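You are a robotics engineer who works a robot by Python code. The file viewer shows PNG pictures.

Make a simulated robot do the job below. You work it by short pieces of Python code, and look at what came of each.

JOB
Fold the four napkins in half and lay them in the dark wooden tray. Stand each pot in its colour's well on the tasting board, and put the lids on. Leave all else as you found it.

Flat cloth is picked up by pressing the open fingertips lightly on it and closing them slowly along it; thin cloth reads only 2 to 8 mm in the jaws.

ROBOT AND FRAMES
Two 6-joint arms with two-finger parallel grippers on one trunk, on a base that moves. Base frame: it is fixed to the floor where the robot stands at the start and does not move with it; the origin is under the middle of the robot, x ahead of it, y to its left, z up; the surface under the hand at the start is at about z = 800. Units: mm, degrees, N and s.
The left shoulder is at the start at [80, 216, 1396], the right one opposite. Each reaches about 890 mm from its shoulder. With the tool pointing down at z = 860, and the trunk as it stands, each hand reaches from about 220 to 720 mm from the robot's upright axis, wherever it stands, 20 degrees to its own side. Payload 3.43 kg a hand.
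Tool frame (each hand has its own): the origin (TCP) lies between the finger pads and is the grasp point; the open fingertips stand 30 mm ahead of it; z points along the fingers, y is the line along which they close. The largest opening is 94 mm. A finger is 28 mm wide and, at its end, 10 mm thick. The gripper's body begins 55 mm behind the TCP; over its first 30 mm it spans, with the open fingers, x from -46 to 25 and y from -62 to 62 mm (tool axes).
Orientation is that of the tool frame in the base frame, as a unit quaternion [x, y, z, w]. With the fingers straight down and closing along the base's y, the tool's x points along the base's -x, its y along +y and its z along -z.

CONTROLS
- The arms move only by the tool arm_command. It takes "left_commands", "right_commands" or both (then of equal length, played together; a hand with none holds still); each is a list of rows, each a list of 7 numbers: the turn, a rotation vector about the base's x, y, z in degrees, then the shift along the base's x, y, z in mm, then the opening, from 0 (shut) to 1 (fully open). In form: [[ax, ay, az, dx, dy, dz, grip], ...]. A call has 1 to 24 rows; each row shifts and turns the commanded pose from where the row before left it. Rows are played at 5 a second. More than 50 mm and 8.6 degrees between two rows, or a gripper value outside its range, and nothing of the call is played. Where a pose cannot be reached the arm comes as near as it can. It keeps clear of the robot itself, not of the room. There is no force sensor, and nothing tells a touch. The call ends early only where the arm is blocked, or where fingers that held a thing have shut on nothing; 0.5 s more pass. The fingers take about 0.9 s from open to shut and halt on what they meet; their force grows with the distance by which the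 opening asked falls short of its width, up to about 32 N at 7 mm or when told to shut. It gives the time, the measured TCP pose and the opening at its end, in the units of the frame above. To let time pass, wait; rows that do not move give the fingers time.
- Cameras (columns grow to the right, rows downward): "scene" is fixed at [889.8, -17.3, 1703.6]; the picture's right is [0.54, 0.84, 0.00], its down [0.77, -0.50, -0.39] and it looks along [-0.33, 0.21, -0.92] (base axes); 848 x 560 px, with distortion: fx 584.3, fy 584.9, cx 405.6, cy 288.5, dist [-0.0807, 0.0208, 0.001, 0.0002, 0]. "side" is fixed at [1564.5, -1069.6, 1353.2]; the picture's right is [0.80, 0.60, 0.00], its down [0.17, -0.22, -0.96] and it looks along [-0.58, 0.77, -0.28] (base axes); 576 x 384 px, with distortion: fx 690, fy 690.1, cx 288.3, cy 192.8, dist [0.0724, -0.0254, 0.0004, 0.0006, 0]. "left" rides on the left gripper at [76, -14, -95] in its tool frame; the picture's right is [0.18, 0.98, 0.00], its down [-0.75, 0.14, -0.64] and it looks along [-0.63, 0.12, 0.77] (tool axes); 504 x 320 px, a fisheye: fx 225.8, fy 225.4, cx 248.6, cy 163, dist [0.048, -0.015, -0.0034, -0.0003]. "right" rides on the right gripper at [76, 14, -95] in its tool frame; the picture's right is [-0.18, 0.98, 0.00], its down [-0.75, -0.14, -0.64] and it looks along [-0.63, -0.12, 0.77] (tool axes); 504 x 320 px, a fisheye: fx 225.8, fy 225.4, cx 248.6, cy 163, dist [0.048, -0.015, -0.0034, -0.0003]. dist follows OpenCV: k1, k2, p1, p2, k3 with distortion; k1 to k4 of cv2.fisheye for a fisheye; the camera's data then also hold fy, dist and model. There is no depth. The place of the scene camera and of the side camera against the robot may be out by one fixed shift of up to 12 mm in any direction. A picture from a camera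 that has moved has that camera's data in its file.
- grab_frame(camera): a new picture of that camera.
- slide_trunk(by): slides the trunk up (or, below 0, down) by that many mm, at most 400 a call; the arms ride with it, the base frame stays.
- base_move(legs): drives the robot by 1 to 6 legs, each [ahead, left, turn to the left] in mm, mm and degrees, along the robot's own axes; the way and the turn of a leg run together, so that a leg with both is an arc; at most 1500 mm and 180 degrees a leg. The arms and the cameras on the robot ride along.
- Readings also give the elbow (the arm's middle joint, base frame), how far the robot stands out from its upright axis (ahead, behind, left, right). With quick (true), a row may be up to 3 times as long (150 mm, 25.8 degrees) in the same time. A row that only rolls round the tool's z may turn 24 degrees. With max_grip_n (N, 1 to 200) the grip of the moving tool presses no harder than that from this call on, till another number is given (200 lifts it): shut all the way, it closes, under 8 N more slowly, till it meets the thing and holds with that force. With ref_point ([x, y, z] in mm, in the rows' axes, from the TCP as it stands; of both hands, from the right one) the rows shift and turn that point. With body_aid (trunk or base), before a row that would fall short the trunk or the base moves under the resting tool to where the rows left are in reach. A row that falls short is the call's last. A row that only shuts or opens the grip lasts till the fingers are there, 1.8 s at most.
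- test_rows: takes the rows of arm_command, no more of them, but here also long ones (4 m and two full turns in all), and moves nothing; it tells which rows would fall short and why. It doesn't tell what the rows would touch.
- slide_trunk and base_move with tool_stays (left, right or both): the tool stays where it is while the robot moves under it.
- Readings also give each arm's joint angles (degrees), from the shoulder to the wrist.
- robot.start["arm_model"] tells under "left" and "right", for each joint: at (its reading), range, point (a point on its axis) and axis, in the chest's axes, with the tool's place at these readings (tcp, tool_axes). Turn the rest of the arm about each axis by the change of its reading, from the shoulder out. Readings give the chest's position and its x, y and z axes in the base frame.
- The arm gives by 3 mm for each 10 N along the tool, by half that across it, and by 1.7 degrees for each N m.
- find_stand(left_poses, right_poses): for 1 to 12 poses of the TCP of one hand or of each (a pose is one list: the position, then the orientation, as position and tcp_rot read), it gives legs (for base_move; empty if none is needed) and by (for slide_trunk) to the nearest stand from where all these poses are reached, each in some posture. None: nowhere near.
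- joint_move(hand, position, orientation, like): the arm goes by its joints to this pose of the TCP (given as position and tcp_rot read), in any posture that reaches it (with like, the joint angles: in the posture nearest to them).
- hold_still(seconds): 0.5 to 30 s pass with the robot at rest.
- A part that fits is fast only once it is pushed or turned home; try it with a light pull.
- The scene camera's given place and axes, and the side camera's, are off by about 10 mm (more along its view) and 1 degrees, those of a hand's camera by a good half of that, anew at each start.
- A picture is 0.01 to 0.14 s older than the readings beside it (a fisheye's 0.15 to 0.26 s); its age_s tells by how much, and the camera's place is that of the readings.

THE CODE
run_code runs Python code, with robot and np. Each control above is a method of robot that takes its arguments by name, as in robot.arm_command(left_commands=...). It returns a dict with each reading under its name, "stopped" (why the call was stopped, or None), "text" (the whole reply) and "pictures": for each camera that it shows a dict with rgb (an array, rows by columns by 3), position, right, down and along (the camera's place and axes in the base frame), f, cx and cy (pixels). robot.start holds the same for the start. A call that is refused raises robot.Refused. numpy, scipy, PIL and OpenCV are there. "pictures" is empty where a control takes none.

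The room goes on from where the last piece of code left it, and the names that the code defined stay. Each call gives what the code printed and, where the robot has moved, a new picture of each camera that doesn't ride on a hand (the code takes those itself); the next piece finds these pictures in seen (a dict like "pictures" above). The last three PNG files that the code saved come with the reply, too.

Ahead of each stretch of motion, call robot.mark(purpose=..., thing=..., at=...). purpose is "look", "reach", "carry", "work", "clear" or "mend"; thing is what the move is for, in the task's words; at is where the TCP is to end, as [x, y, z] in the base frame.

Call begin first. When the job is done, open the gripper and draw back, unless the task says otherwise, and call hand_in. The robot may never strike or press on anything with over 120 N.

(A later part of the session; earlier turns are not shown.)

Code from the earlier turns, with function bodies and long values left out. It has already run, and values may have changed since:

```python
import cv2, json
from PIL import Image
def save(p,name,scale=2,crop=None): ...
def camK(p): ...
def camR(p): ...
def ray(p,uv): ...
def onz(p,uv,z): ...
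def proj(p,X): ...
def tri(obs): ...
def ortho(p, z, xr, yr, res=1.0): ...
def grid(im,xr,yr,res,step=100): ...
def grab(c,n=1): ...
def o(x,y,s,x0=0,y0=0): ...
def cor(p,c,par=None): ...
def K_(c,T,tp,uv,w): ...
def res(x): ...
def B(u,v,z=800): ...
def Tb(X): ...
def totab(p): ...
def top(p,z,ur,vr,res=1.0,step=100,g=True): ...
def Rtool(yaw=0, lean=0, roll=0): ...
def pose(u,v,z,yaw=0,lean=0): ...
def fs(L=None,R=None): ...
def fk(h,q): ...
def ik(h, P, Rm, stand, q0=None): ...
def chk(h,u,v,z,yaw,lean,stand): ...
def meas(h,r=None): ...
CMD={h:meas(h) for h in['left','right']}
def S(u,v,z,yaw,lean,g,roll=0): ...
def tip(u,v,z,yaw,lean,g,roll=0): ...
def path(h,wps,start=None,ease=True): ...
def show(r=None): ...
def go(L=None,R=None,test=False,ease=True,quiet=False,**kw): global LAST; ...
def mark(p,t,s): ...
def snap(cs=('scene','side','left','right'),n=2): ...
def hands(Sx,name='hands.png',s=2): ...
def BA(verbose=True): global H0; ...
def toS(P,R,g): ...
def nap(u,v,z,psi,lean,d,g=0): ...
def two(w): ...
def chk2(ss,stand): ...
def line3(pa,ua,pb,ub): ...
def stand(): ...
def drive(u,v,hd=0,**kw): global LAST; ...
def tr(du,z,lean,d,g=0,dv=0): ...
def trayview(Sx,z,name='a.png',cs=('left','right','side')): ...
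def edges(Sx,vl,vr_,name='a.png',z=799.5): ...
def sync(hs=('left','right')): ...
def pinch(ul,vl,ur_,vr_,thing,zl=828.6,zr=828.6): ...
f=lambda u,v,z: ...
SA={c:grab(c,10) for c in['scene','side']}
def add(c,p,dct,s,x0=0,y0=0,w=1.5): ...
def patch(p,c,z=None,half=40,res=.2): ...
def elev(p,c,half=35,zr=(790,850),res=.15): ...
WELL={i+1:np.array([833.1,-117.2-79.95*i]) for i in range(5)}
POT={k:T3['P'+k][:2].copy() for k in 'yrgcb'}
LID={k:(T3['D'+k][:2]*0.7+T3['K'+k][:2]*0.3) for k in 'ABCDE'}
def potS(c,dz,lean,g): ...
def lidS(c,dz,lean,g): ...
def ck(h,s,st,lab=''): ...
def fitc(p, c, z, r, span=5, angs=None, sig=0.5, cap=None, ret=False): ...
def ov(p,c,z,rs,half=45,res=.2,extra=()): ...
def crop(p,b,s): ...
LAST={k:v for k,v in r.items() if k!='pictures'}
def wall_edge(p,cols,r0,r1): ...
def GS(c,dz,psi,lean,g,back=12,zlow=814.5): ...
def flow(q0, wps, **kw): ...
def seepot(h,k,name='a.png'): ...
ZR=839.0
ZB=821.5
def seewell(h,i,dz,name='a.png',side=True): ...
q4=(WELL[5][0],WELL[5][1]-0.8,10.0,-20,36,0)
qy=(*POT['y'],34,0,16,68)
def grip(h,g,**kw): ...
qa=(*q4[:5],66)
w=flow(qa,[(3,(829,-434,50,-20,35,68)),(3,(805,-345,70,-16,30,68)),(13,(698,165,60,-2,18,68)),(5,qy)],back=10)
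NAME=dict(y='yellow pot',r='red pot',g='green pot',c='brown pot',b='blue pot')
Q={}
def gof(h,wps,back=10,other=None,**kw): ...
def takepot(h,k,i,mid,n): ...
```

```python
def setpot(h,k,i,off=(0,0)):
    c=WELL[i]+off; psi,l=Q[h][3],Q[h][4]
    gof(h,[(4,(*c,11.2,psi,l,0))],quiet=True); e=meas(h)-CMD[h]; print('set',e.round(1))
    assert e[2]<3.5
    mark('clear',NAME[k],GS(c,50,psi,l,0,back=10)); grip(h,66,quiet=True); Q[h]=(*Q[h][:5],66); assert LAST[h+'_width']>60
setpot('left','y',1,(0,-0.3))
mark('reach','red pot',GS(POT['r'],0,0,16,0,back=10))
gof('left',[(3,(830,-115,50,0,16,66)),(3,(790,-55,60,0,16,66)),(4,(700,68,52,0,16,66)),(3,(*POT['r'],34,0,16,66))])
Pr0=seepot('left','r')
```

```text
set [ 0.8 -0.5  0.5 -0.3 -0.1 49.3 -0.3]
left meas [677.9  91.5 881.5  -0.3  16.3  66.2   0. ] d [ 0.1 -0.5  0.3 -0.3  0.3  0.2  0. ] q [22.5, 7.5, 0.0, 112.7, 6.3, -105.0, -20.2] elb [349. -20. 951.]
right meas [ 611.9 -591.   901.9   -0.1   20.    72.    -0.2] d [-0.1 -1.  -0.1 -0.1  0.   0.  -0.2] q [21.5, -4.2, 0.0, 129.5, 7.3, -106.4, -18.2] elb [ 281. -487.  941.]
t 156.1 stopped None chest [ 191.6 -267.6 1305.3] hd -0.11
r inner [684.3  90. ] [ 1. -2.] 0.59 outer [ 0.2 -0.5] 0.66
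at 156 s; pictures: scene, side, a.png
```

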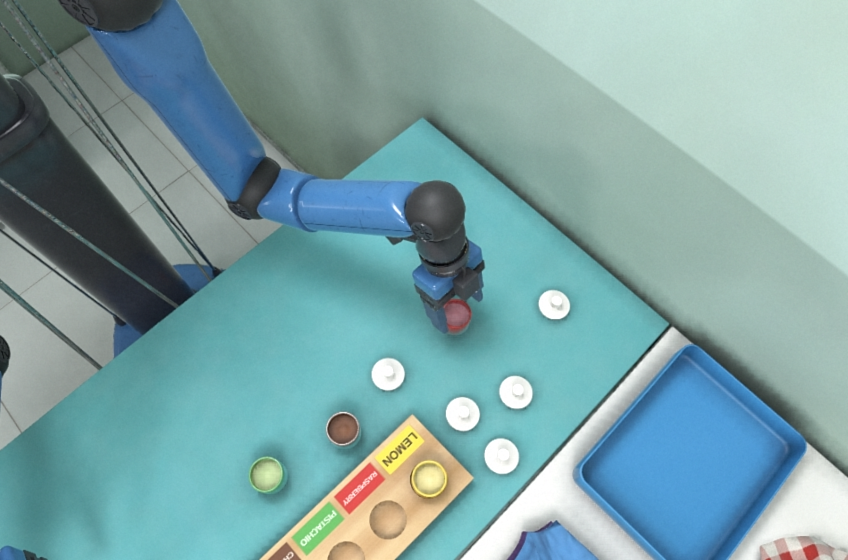

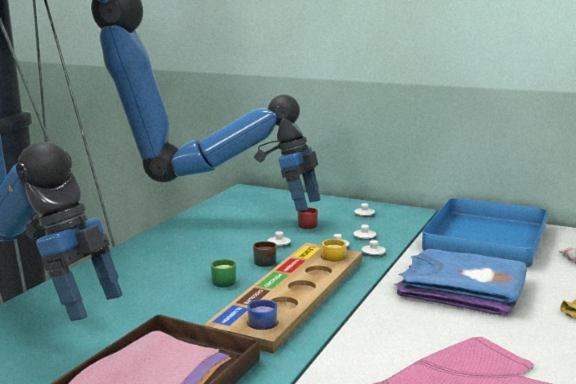

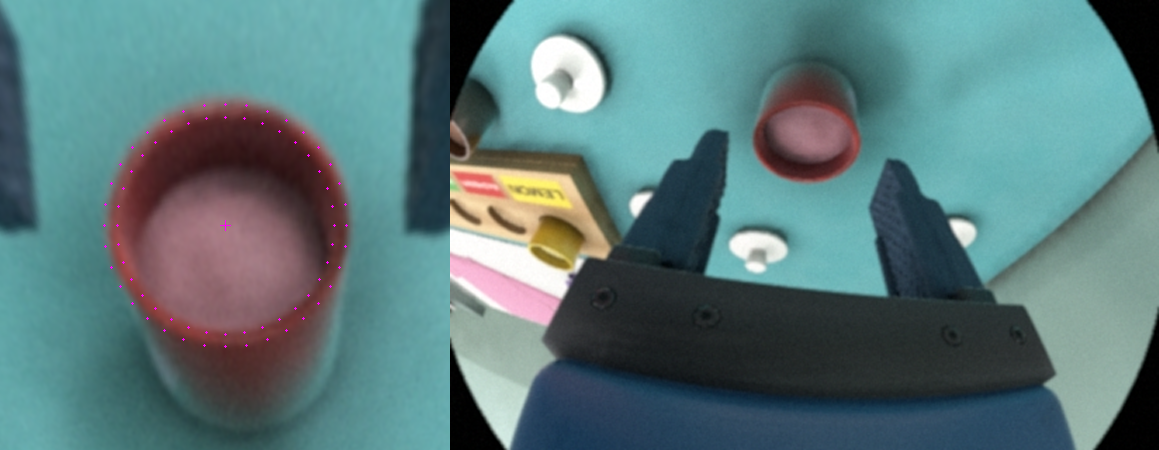

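```python
POT['r']=POT['r']+[0.3,-0.5]
Wr=takepot('left','r',2,[(3,(688,84,38)),(3,(722,10,62)),(6,(818,-178,64))],4)
```

```text
grip 49.0 [ 0.2  0.  -0.3 -0.2  0.1 49.   0.1]
left meas [ 827.6 -197.3  877.7   -0.2   16.1   49.     0.1] d [ 0.  -0.1 -0.5 -0.2  0.1 49.   0.1] q [-16.1, 28.8, 0.0, 80.3, -4.5, -93.7, 15.1] elb [ 471. -110. 1006.]
right meas [ 612.  -591.1  901.8   -0.1   20.    72.    -0.2] d [-0.  -1.1 -0.2 -0.1  0.   0.  -0.2] q [21.5, -4.2, 0.0, 129.5, 7.3, -106.4, -18.2] elb [ 281. -487.  941.]
t 162.1 stopped None chest [ 191.8 -267.6 1305.3] hd -0.11
at 162 s; pictures: scene, side, a.png
```

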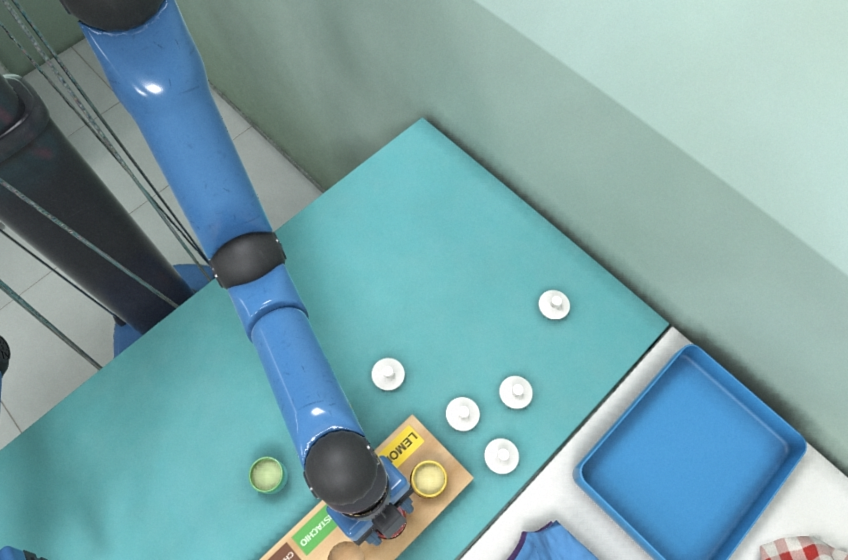

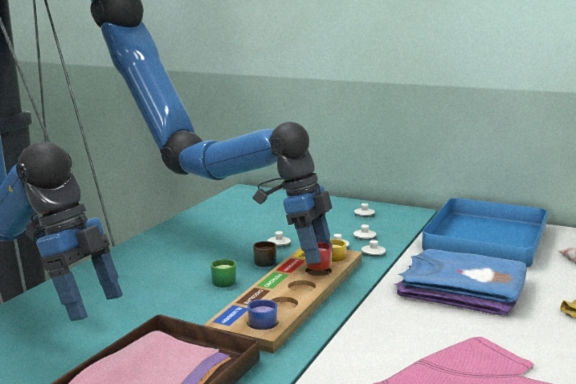

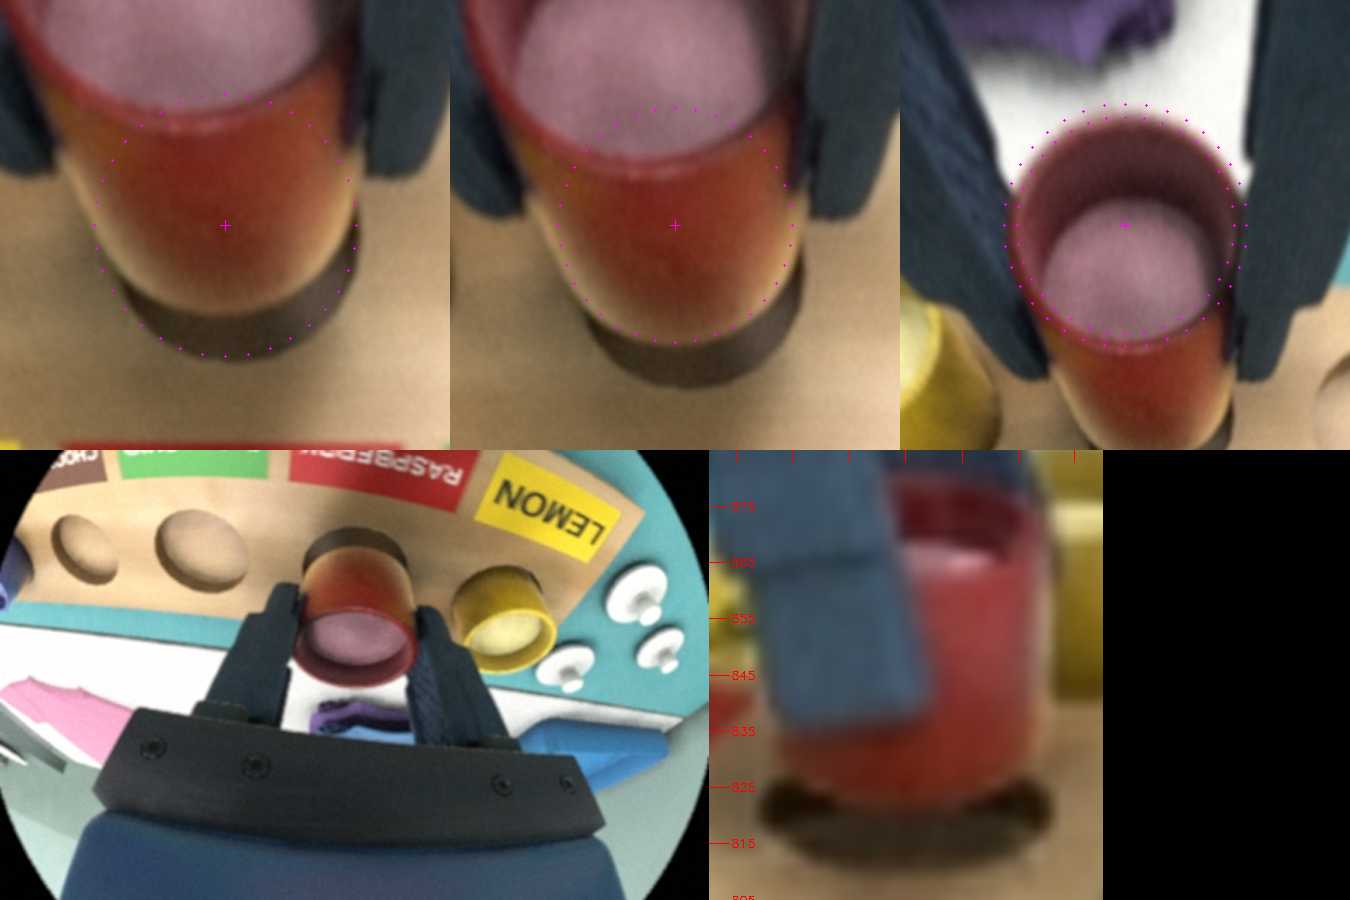

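```python
setpot('left','r',2,(0,-0.6))
sync(['right'])
m=meas('right'); Q['right']=(m[0]+20*np.sin(np.radians(20)),m[1],m[2]-30*np.cos(np.radians(20))-814.5-14*np.sin(np.radians(20)),0,20,72)
qA=(*LID['A'],30,0,8,40); qg=(*POT['g'],34,0,16,66)
wl=flow(Q['left'],[(3,(831,-197,52,0,16,66)),(3,(820,-125,62,0,14,60)),(8,(785,190,50,0,9,44)),(4,qA)],back=10)
wr=flow(Q['right'],[(3,(620,-580,Q['right'][2],0,20,72)),(11,(660,-310,50,0,17,68)),(4,qg)],back=10)
mark('reach','green pot',GS(POT['g'],0,0,16,0,back=10)); go(wl,wr,ease=False); Q['left']=qA; Q['right']=qg
Pg0=seepot('right','g')
```

```text
set [-0.4  0.2  0.2 -0.2  0.2 49.   0. ]
left meas [776.9 232.7 875.6   0.    8.5  40.   -0.1] d [ 0.   0.4 -0.6  0.   0.5  0.  -0.1] q [31.1, 34.9, 0.0, 70.6, 4.4, -98.2, -30.0] elb [ 476.   70. 1029.]
right meas [ 662.4 -282.7  881.3    0.    16.    65.9    0.1] d [ 0.4  0.1  0.1  0.  -0.  -0.1  0.1] q [-31.0, 9.4, 0.0, 110.3, -8.3, -105.5, 27.6] elb [ 353. -435.  954.]
t 168.3 stopped None chest [ 191.7 -267.5 1305.3] hd -0.11
g inner [ 667.1 -283.2] [-0.5 -0.5] 0.7 outer [-0.2  0.2] 0.63
at 168 s; pictures: scene, side, a.png
```

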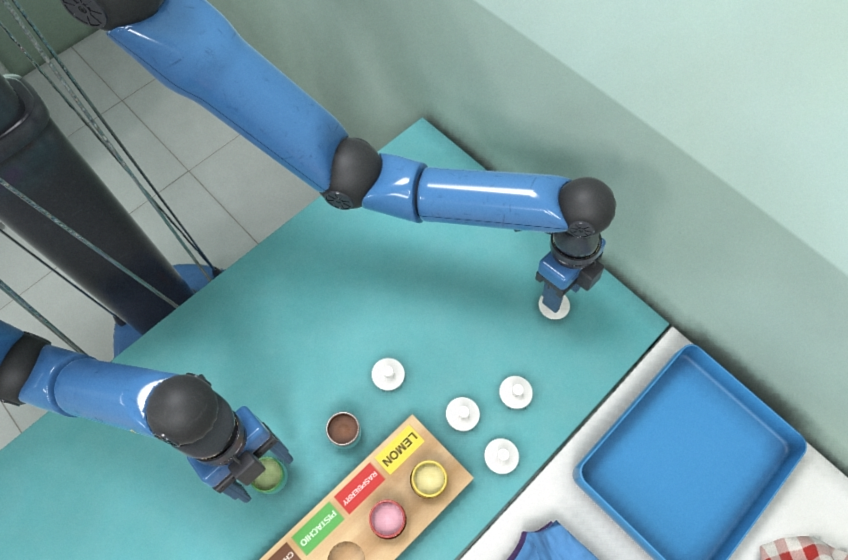

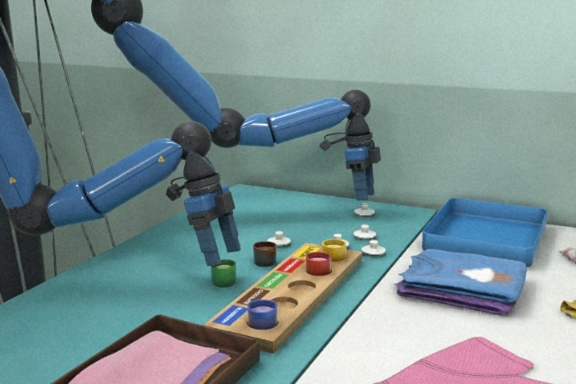

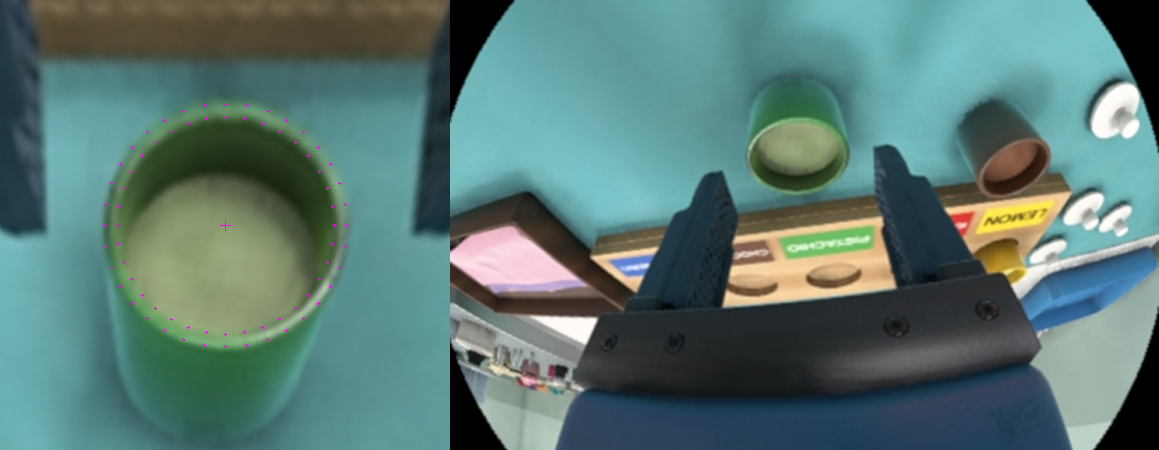

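```python
Wg=takepot('right','g',3,[(3,(678,-282.3,33)),(4,(775,-279,42))],4)
```

```text
grip 49.6 [-0.2 -0.  -0.2  0.  -0.  49.6  0.1]
left meas [777.  232.6 875.6   0.    8.5  40.   -0.1] d [ 0.1  0.2 -0.6  0.   0.5  0.  -0.1] q [31.1, 34.9, 0.0, 70.7, 4.4, -98.3, -30.0] elb [ 476.   70. 1029.]
right meas [ 827.  -277.1  878.3    0.    16.    49.6    0.1] d [-0.6 -0.   0.1  0.  -0.  49.6  0.1] q [-22.5, 32.4, 0.0, 74.5, -5.9, -92.0, 21.3] elb [ 479. -397. 1019.]
t 173.4 stopped None chest [ 191.9 -267.5 1305.3] hd -0.11
at 173 s; pictures: scene, side, a.png
```

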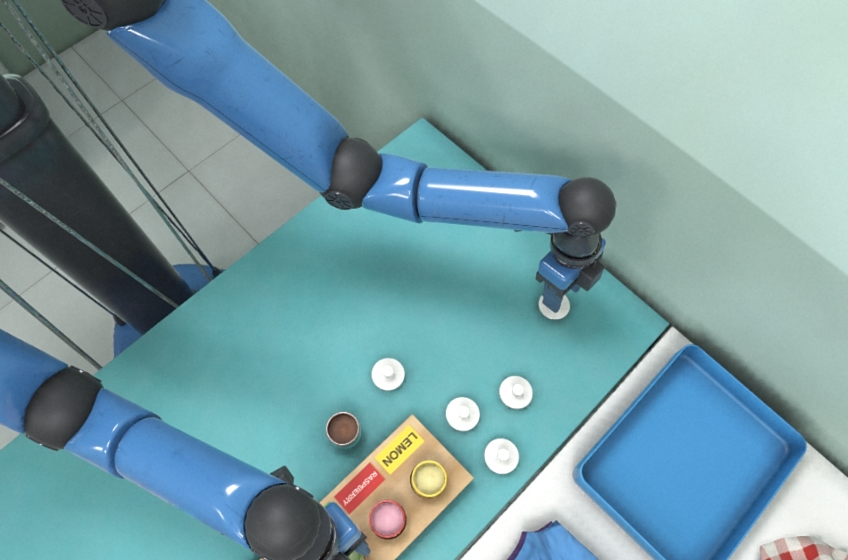

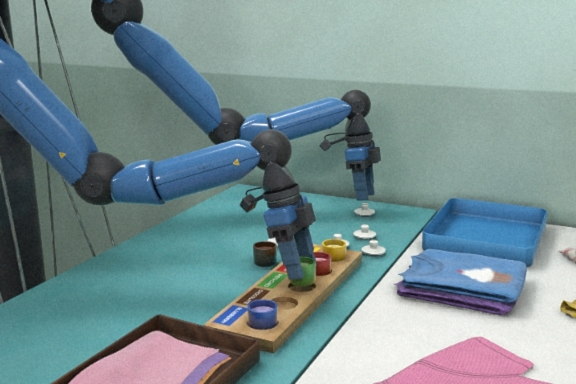

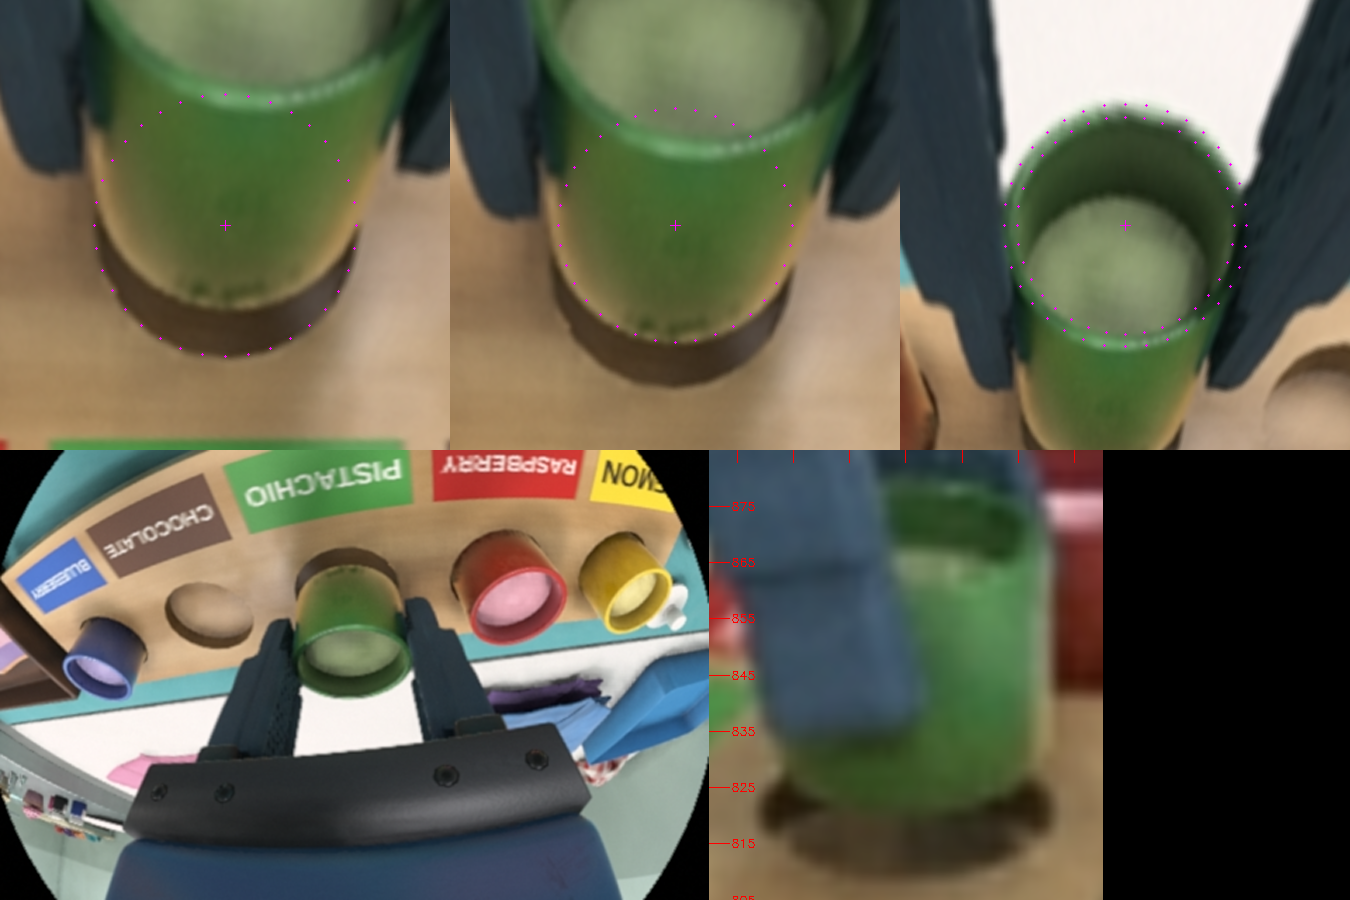

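```python
setpot('right','g',3,(0.3,-0.2))
mark('reach','brown pot',GS(POT['c'],0,0,16,0,back=10))
gof('right',[(3,(828,-277,50,0,16,66)),(3,(775,-240,57,0,16,66)),(3,(708,-172,48,0,16,66)),(3,(*POT['c'],34,0,16,66))])
Pc0=seepot('right','c')
```

```text
set [-0.2 -0.1  0.6  0.  -0.2 49.6  0.1]
left meas [776.9 232.7 875.6   0.    8.5  40.   -0.1] d [ 0.   0.4 -0.6  0.   0.5  0.  -0.1] q [31.1, 34.9, 0.0, 70.7, 4.4, -98.3, -30.0] elb [ 476.   70. 1029.]
right meas [ 688.9 -158.3  881.5    0.    16.1   65.6   -0. ] d [-0.6  0.7  0.3  0.   0.1 -0.4 -0. ] q [-42.1, 23.6, 0.0, 89.5, -10.9, -100.8, 38.8] elb [ 404. -363.  988.]
t 177.7 stopped None chest [ 191.7 -267.3 1305.3] hd -0.11
c inner [ 691.3 -157. ] [-3.8  2. ] 0.81 outer [-3.2  2.2] 0.65
at 178 s; pictures: scene, side, a.png
```

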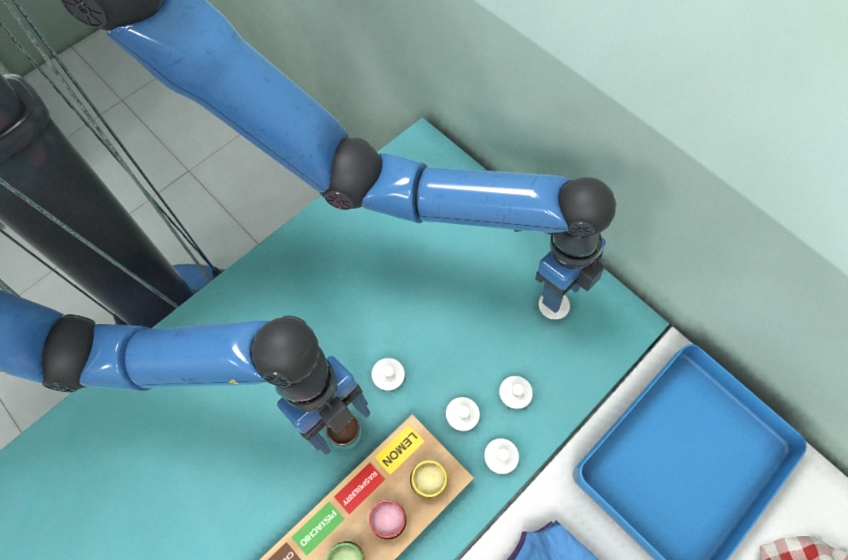

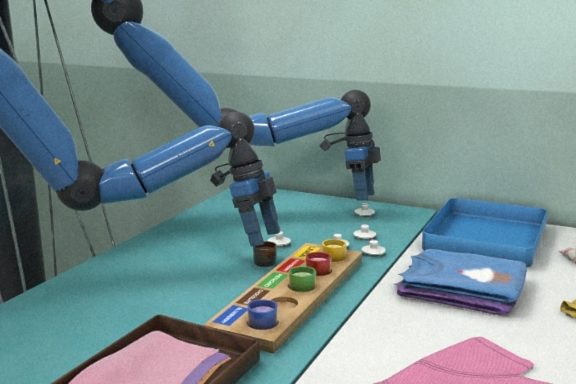

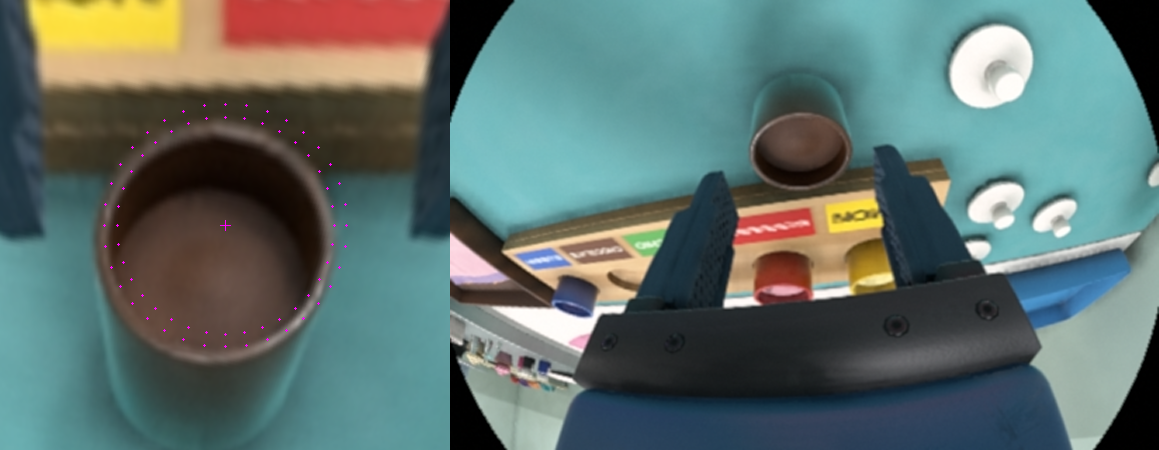

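```python
SC=snap(('scene','side'),4)
Image.fromarray(np.vstack([np.hstack([ov(cor(p,'scene'),POT['c'],ZR,[21.7,24.3]) for p in(SA['scene'],SC['scene'])]+[ov(cor(Pg0,'right'),POT['c'],ZR,[21.7,24.3])]),np.hstack([elev(cor(p,c),np.r_[POT['c'],0],half=35,zr=(785,850),res=70/450)[:417,:450] for p,c in((SA['side'],'side'),(SC['side'],'side'),(Pc0,'right'))])])).save('a.png')
```

```text
at 178 s; pictures: a.png
```

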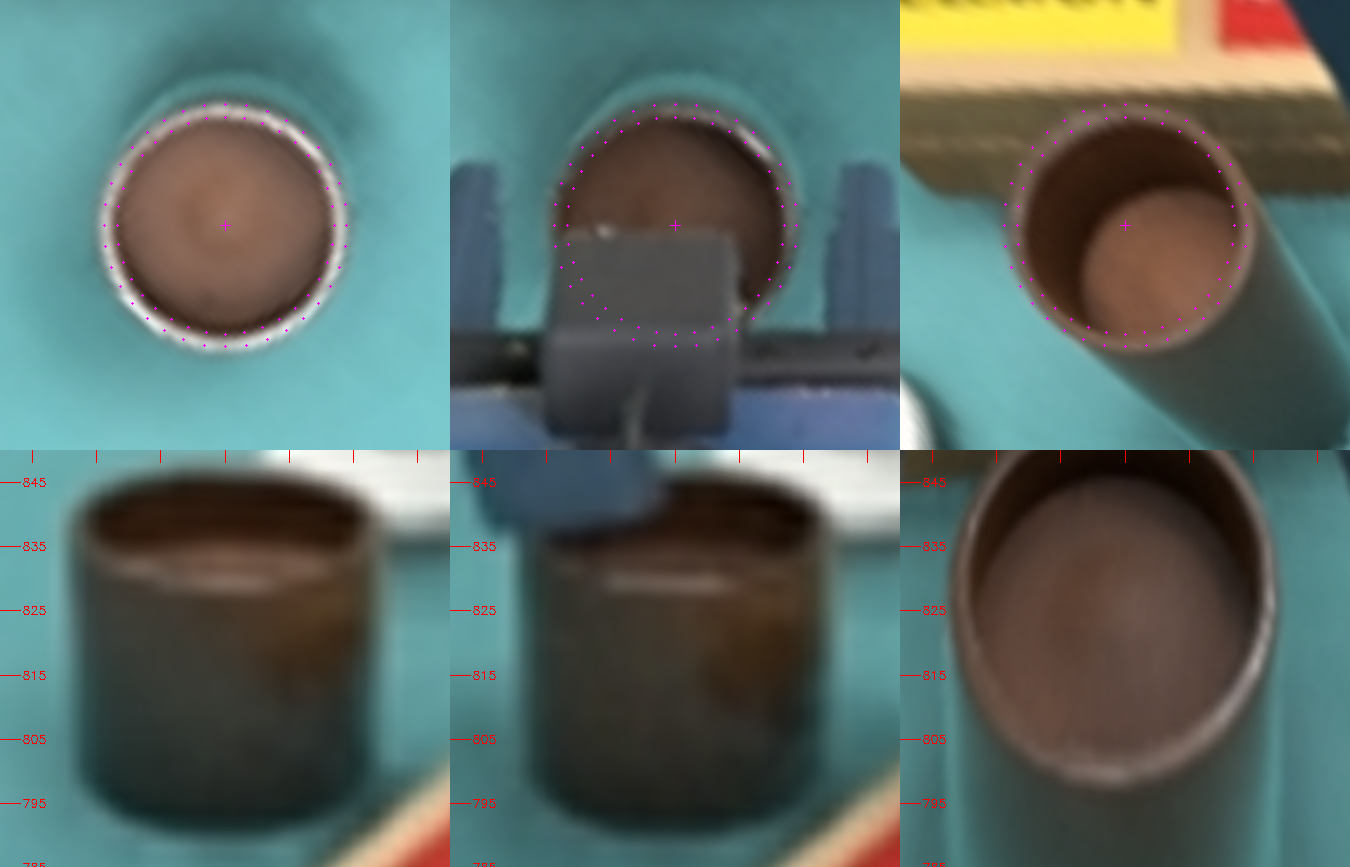

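```python
POT['c']=POT['c']+[-0.4,0.3]
Wc=takepot('right','c',4,[(3,(697,-172,34)),(4,(745,-295,48)),(3,(812,-352,46))],4)
```

```text
grip 49.3 [ 0.1 -0.1 -0.7 -0.   0.1 49.3 -0.1]
left meas [777.  232.7 875.6   0.    8.5  40.   -0.1] d [ 0.1  0.3 -0.6  0.   0.5  0.  -0.1] q [31.1, 34.9, 0.0, 70.7, 4.4, -98.3, -30.0] elb [ 476.   70. 1029.]
right meas [ 827.6 -357.   878.4   -0.    16.1   49.3   -0.1] d [ 0.   0.1  0.2 -0.   0.1 49.3 -0.1] q [-14.3, 28.3, 0.0, 81.5, -3.9, -94.2, 13.4] elb [ 469. -433. 1004.]
t 184.2 stopped None chest [ 192.  -267.5 1305.3] hd -0.11
at 184 s; pictures: scene, side, a.png
```

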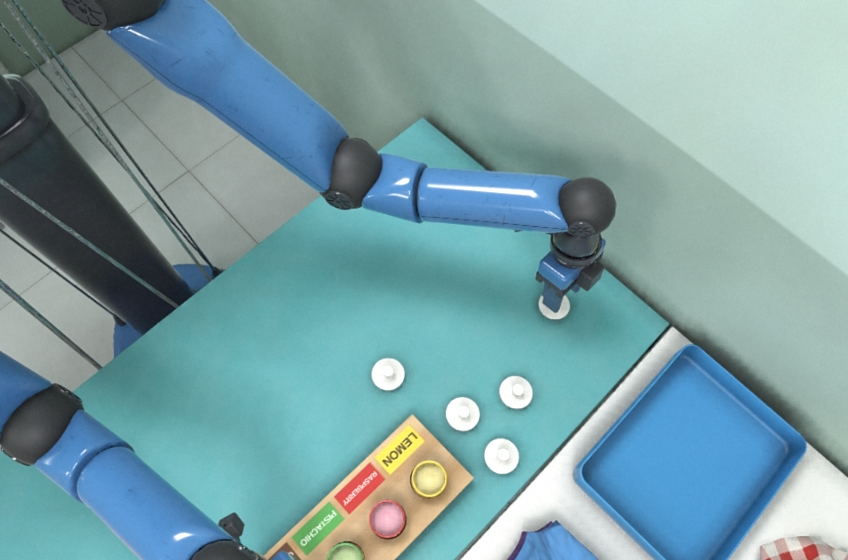

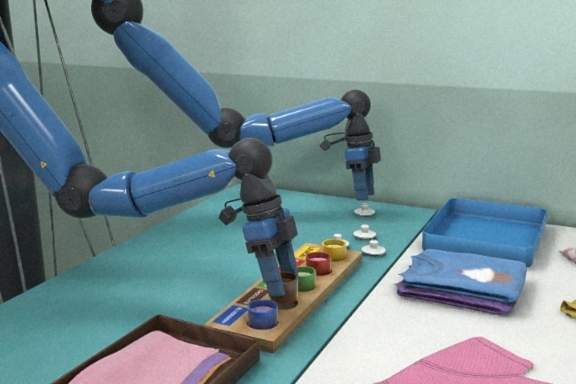

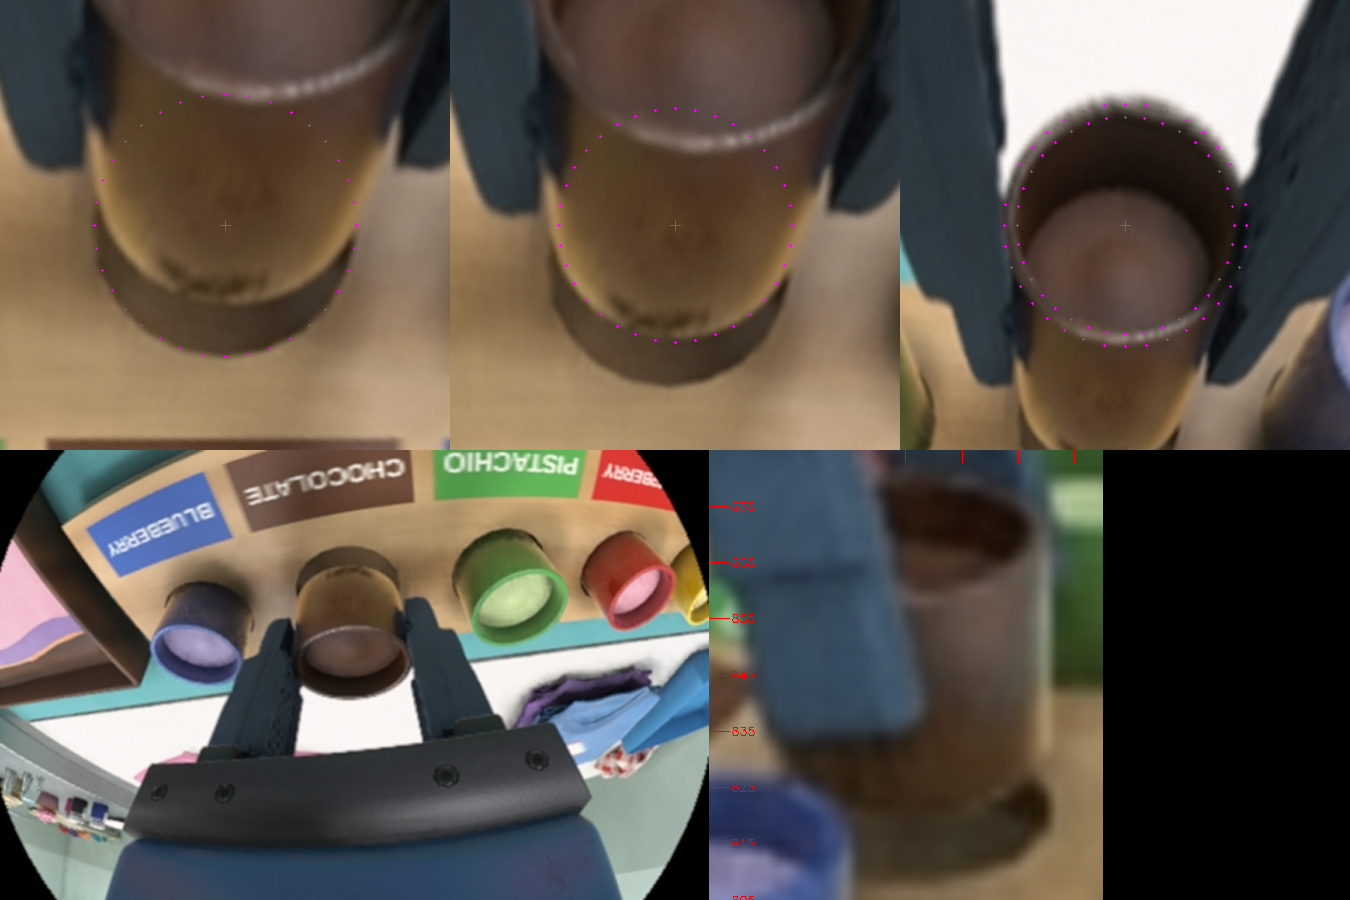

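```python
setpot('right','c',4,(-0.2,0.1))
qB=(*LID['B'],28,0,8,40)
wps=[(3,(828,-357,50,0,16,66)),(3,(785,-290,60,0,14,60)),(5,(692,-85,48,0,9,44)),(4,qB),(1,qB)]
go(R=flow(Q['right'],wps,back=10),ease=False,test=True)
mark('reach','lid',GS(LID['B'],0,0,8,0,back=10)); gof('right',wps)
ZD=807.5
def seelid(h,k,name='a.png'):
    p0=grab(h,4); p=cor(p0,h); c=LID[k]
    c1,s1=fitc(p,c,ZD,26); print(k,'disc',c1.round(1),(c1-c).round(1),round(s1,2))
    im=cv2.resize(p0['rgb'],None,fx=450/320,fy=450/320,interpolation=cv2.INTER_CUBIC)
    Image.fromarray(np.hstack([ov(p,c,ZD,[26]),ov(p,c,828,[8.7]),im])).save(name); return p0
LB0=seelid('right','B'); LA0=seelid('left','A','b.png')
```

```text
set [ 0.  -0.   0.1 -0.   0.1 49.3 -0.1]
right 16 rows max 54.9 1.2
every row is in reach
right 16 rows max 54.9 1.2
Traceback (most recent call last):
  File "code66", line 6, in <module>
    mark('reach','lid',GS(LID['B'],0,0,8,0,back=10)); gof('right',wps)
                                                      ~~~^^^^^^^^^^^^^
  File "code58", line 5, in gof
    w=flow(Q[h],wps,back=back); r=go(**{('L' if h=='left' else 'R'):w},ease=False,**kw); Q[h]=tuple(wps[-1][1]); return r
                                  ~~^^^^^^^^^^^^^^^^^^^^^^^^^^^^^^^^^^^^^^^^^^^^^^^^^^^
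  File "code9", line 44, in go
    r=robot.arm_command(**args,**kw); LAST={k:v for k,v in r.items() if k!='pictures'}
Refused: row 8 steps farther than a row can; nothing moved
at 186 s; pictures: scene, side
```

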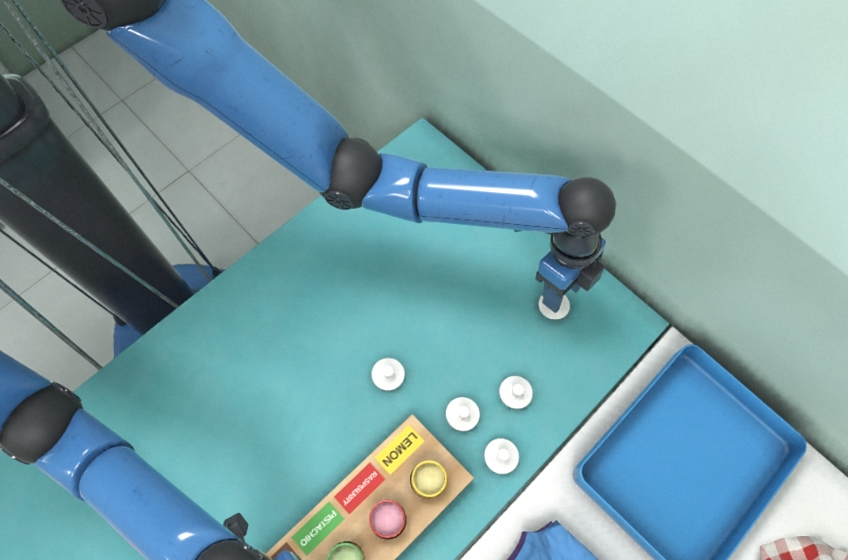

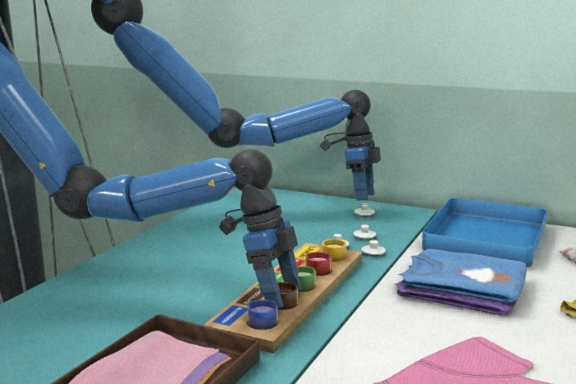

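```python
def gof(h,wps,back=10,**kw):
    wps=[list(x) for x in wps]
    for _ in range(8):
        w=flow(Q[h],wps,back=back); rows,_s=path(h,w,ease=False); st=np.linalg.norm(np.array(rows)[:,3:6],axis=1)
        if st.max()<=48: break
        j=np.searchsorted(np.cumsum([x[0] for x in wps]),np.argmax(st)+1); wps[j][0]+=1
    r=go(**{('L' if h=='left' else 'R'):w},ease=False,**kw); Q[h]=tuple(wps[-1][1]); return r
gof('right',wps)
ZD=807.5
def seelid(h,k,name='a.png'):
    p0=grab(h,4); p=cor(p0,h); c=LID[k]
    c1,s1=fitc(p,c,ZD,26); print(k,'disc',c1.round(1),(c1-c).round(1),round(s1,2))
    im=cv2.resize(p0['rgb'],None,fx=450/320,fy=450/320,interpolation=cv2.INTER_CUBIC)
    Image.fromarray(np.hstack([ov(p,c,ZD,[26]),ov(p,c,828,[8.7]),im])).save(name); return p0
LB0=seelid('right','B'); LA0=seelid('left','A','b.png')
```

```text
left meas [776.8 232.6 875.7   0.    8.5  40.   -0.1] d [-0.1  0.3 -0.5  0.   0.5  0.  -0.1] q [31.1, 34.9, 0.0, 70.7, 4.4, -98.3, -30.0] elb [ 476.   70. 1029.]
right meas [671.5 -47.7 874.5  -0.2   7.9  40.3  -0.1] d [-0.3  0.4  0.3 -0.2 -0.1  0.3 -0.1] q [-49.6, 38.6, 0.0, 63.8, -6.1, -97.4, 48.7] elb [ 436. -289. 1045.]
t 189.6 stopped None chest [ 191.7 -267.4 1305.3] hd -0.11
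B disc [674.  -47.1] [-0.5  1. ] 0.93
A disc [781.2 231.1] [ 1.5 -1.2] 0.83
at 190 s; pictures: scene, side, a.png, b.png
```

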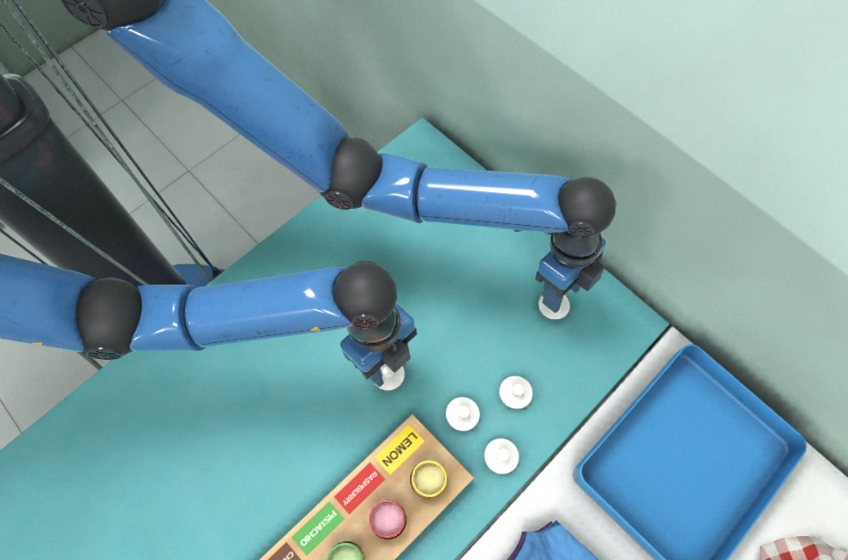

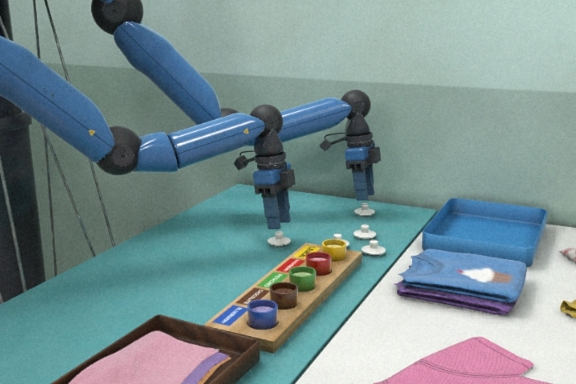

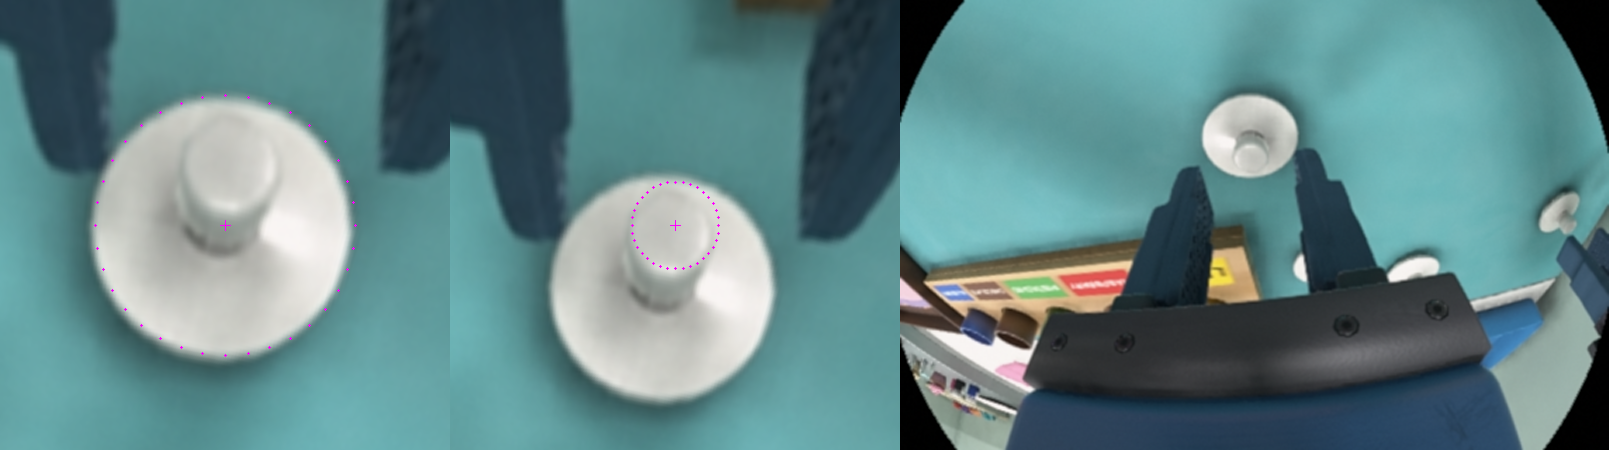

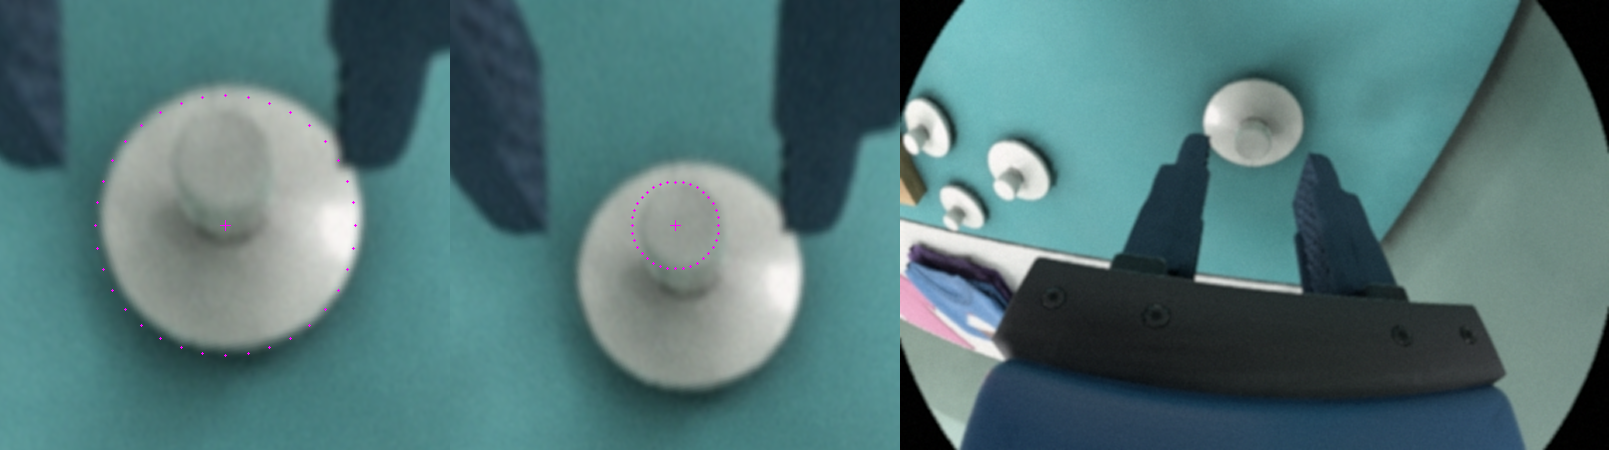

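```python
SD=snap(('scene','side'),6); ZP=851.0
PW={}
for i in(1,2): print(i,[ (fitc(cor(SD['scene'],'scene'),WELL[i],ZP,r,4)[0]-WELL[i]).round(1) for r in(21.7,24.3)])
print(3,[ (fitc(cor(SD['scene'],'scene'),WELL[3],ZP,r,4,np.arange(60,210,3))[0]-WELL[3]).round(1) for r in(21.7,24.3)])
Image.fromarray(np.hstack([elev(cor(SD['side'],'side'),np.r_[WELL[i],0],half=32,zr=(805,870),res=.2) for i in range(1,6)])).save('b.png')
def takelid(h,k,i,mid,n,psi2=None):
    sync([h]); c=LID[k]; psi,l=Q[h][3],Q[h][4]; psi2=psi if psi2 is None else psi2
    mark('reach','lid',GS(c,0,psi,l,0,back=10)); gof(h,[(4,(*c,0.5,psi,l,30))],quiet=True)
    grip(h,0,quiet=True,max_grip_n=16); Q[h]=(*Q[h][:5],0); print('grip',LAST[h+'_width'],(meas(h)-CMD[h]).round(1))
    assert 13<LAST[h+'_width']<21
    Z0[h]=meas(h)[2]
    mark('carry','lid',GS(WELL[i],46,psi2,l,0,back=10)); e=(*WELL[i],66,psi2,l,0)
    gof(h,[(m[0],(*m[1],psi+(psi2-psi)*(j+0.)/len(mid),l,0)) for j,m in enumerate(mid)]+[(n,e),(1,e)])
    return seeon(h,i)
Z0={}
def seeon(h,i,name='a.png'):
    p0=grab(h,4); p=cor(p0,h); c=WELL[i]; ps=cor(grab('side',4),'side'); dz=meas(h)[2]-Z0[h]
    cl,s=fitc(p,c,ZD+dz,26,4,np.arange(95,266,3)); cp,s2=fitc(p,c,ZP,24.3,4,np.arange(110,251,3)); cq,s3=fitc(p,c,ZP,21.7,4,np.arange(130,231,3))
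    print('dz',round(dz,1),'lid',(cl-c).round(1),round(s,2),'pot outer',(cp-c).round(1),round(s2,2),'inner',(cq-c).round(1),round(s3,2))
    im=cv2.resize(p0['rgb'],None,fx=450/320,fy=450/320,interpolation=cv2.INTER_CUBIC)
    r1=np.hstack([ov(p,c,ZP,[21.7,24.3]),ov(p,c,ZD+dz,[26]),ov(p,c,ZB,[26.2])])
    e=elev(ps,np.r_[c,0],zr=(825,905),res=80/450)[:450]
    r2=np.hstack([im,e]); r2=np.pad(r2,((0,0),(0,r1.shape[1]-r2.shape[1]),(0,0)))
    Image.fromarray(np.vstack([r1,r2])).save(name); return p0
LID['B']=LID['B']+[-0.3,0.6]
OB5=takelid('right','B',5,[(3,(679,-58,38)),(3,(705,-150,68)),(7,(812,-410,76))],4)
```

```text
1 [array([ 1. , -0.2]), array([ 0.8, -0.5])]
2 [array([3., 0.]), array([ 0. , -0.5])]
3 [array([-0.8,  3.5]), array([0.2, 0.5])]
grip 16.6 [ 0.  -0.4  0.3 -0.3  0.1 16.6  0.1]
left meas [777.  232.6 875.6   0.    8.5  40.   -0.1] d [ 0.1  0.2 -0.6  0.   0.5  0.  -0.1] q [31.1, 34.9, 0.0, 70.7, 4.4, -98.3, -30.0] elb [ 476.   70. 1029.]
right meas [ 830.9 -437.7  911.9   -0.3    8.1   16.6    0.1] d [ 0.6 -0.7 -0.3 -0.3  0.1 16.6  0.1] q [-5.0, 32.7, 0.0, 81.1, -0.6, -105.8, 4.9] elb [ 497. -464. 1021.]
t 196.0 stopped None chest [ 192.  -267.5 1305.3] hd -0.11
dz 64.9 lid [ 0.2 -0.2] 0.82 pot outer [2.5 0.5] 0.59 inner [ 0.2 -1. ] 0.57
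at 196 s; pictures: scene, side, b.png, a.png
```

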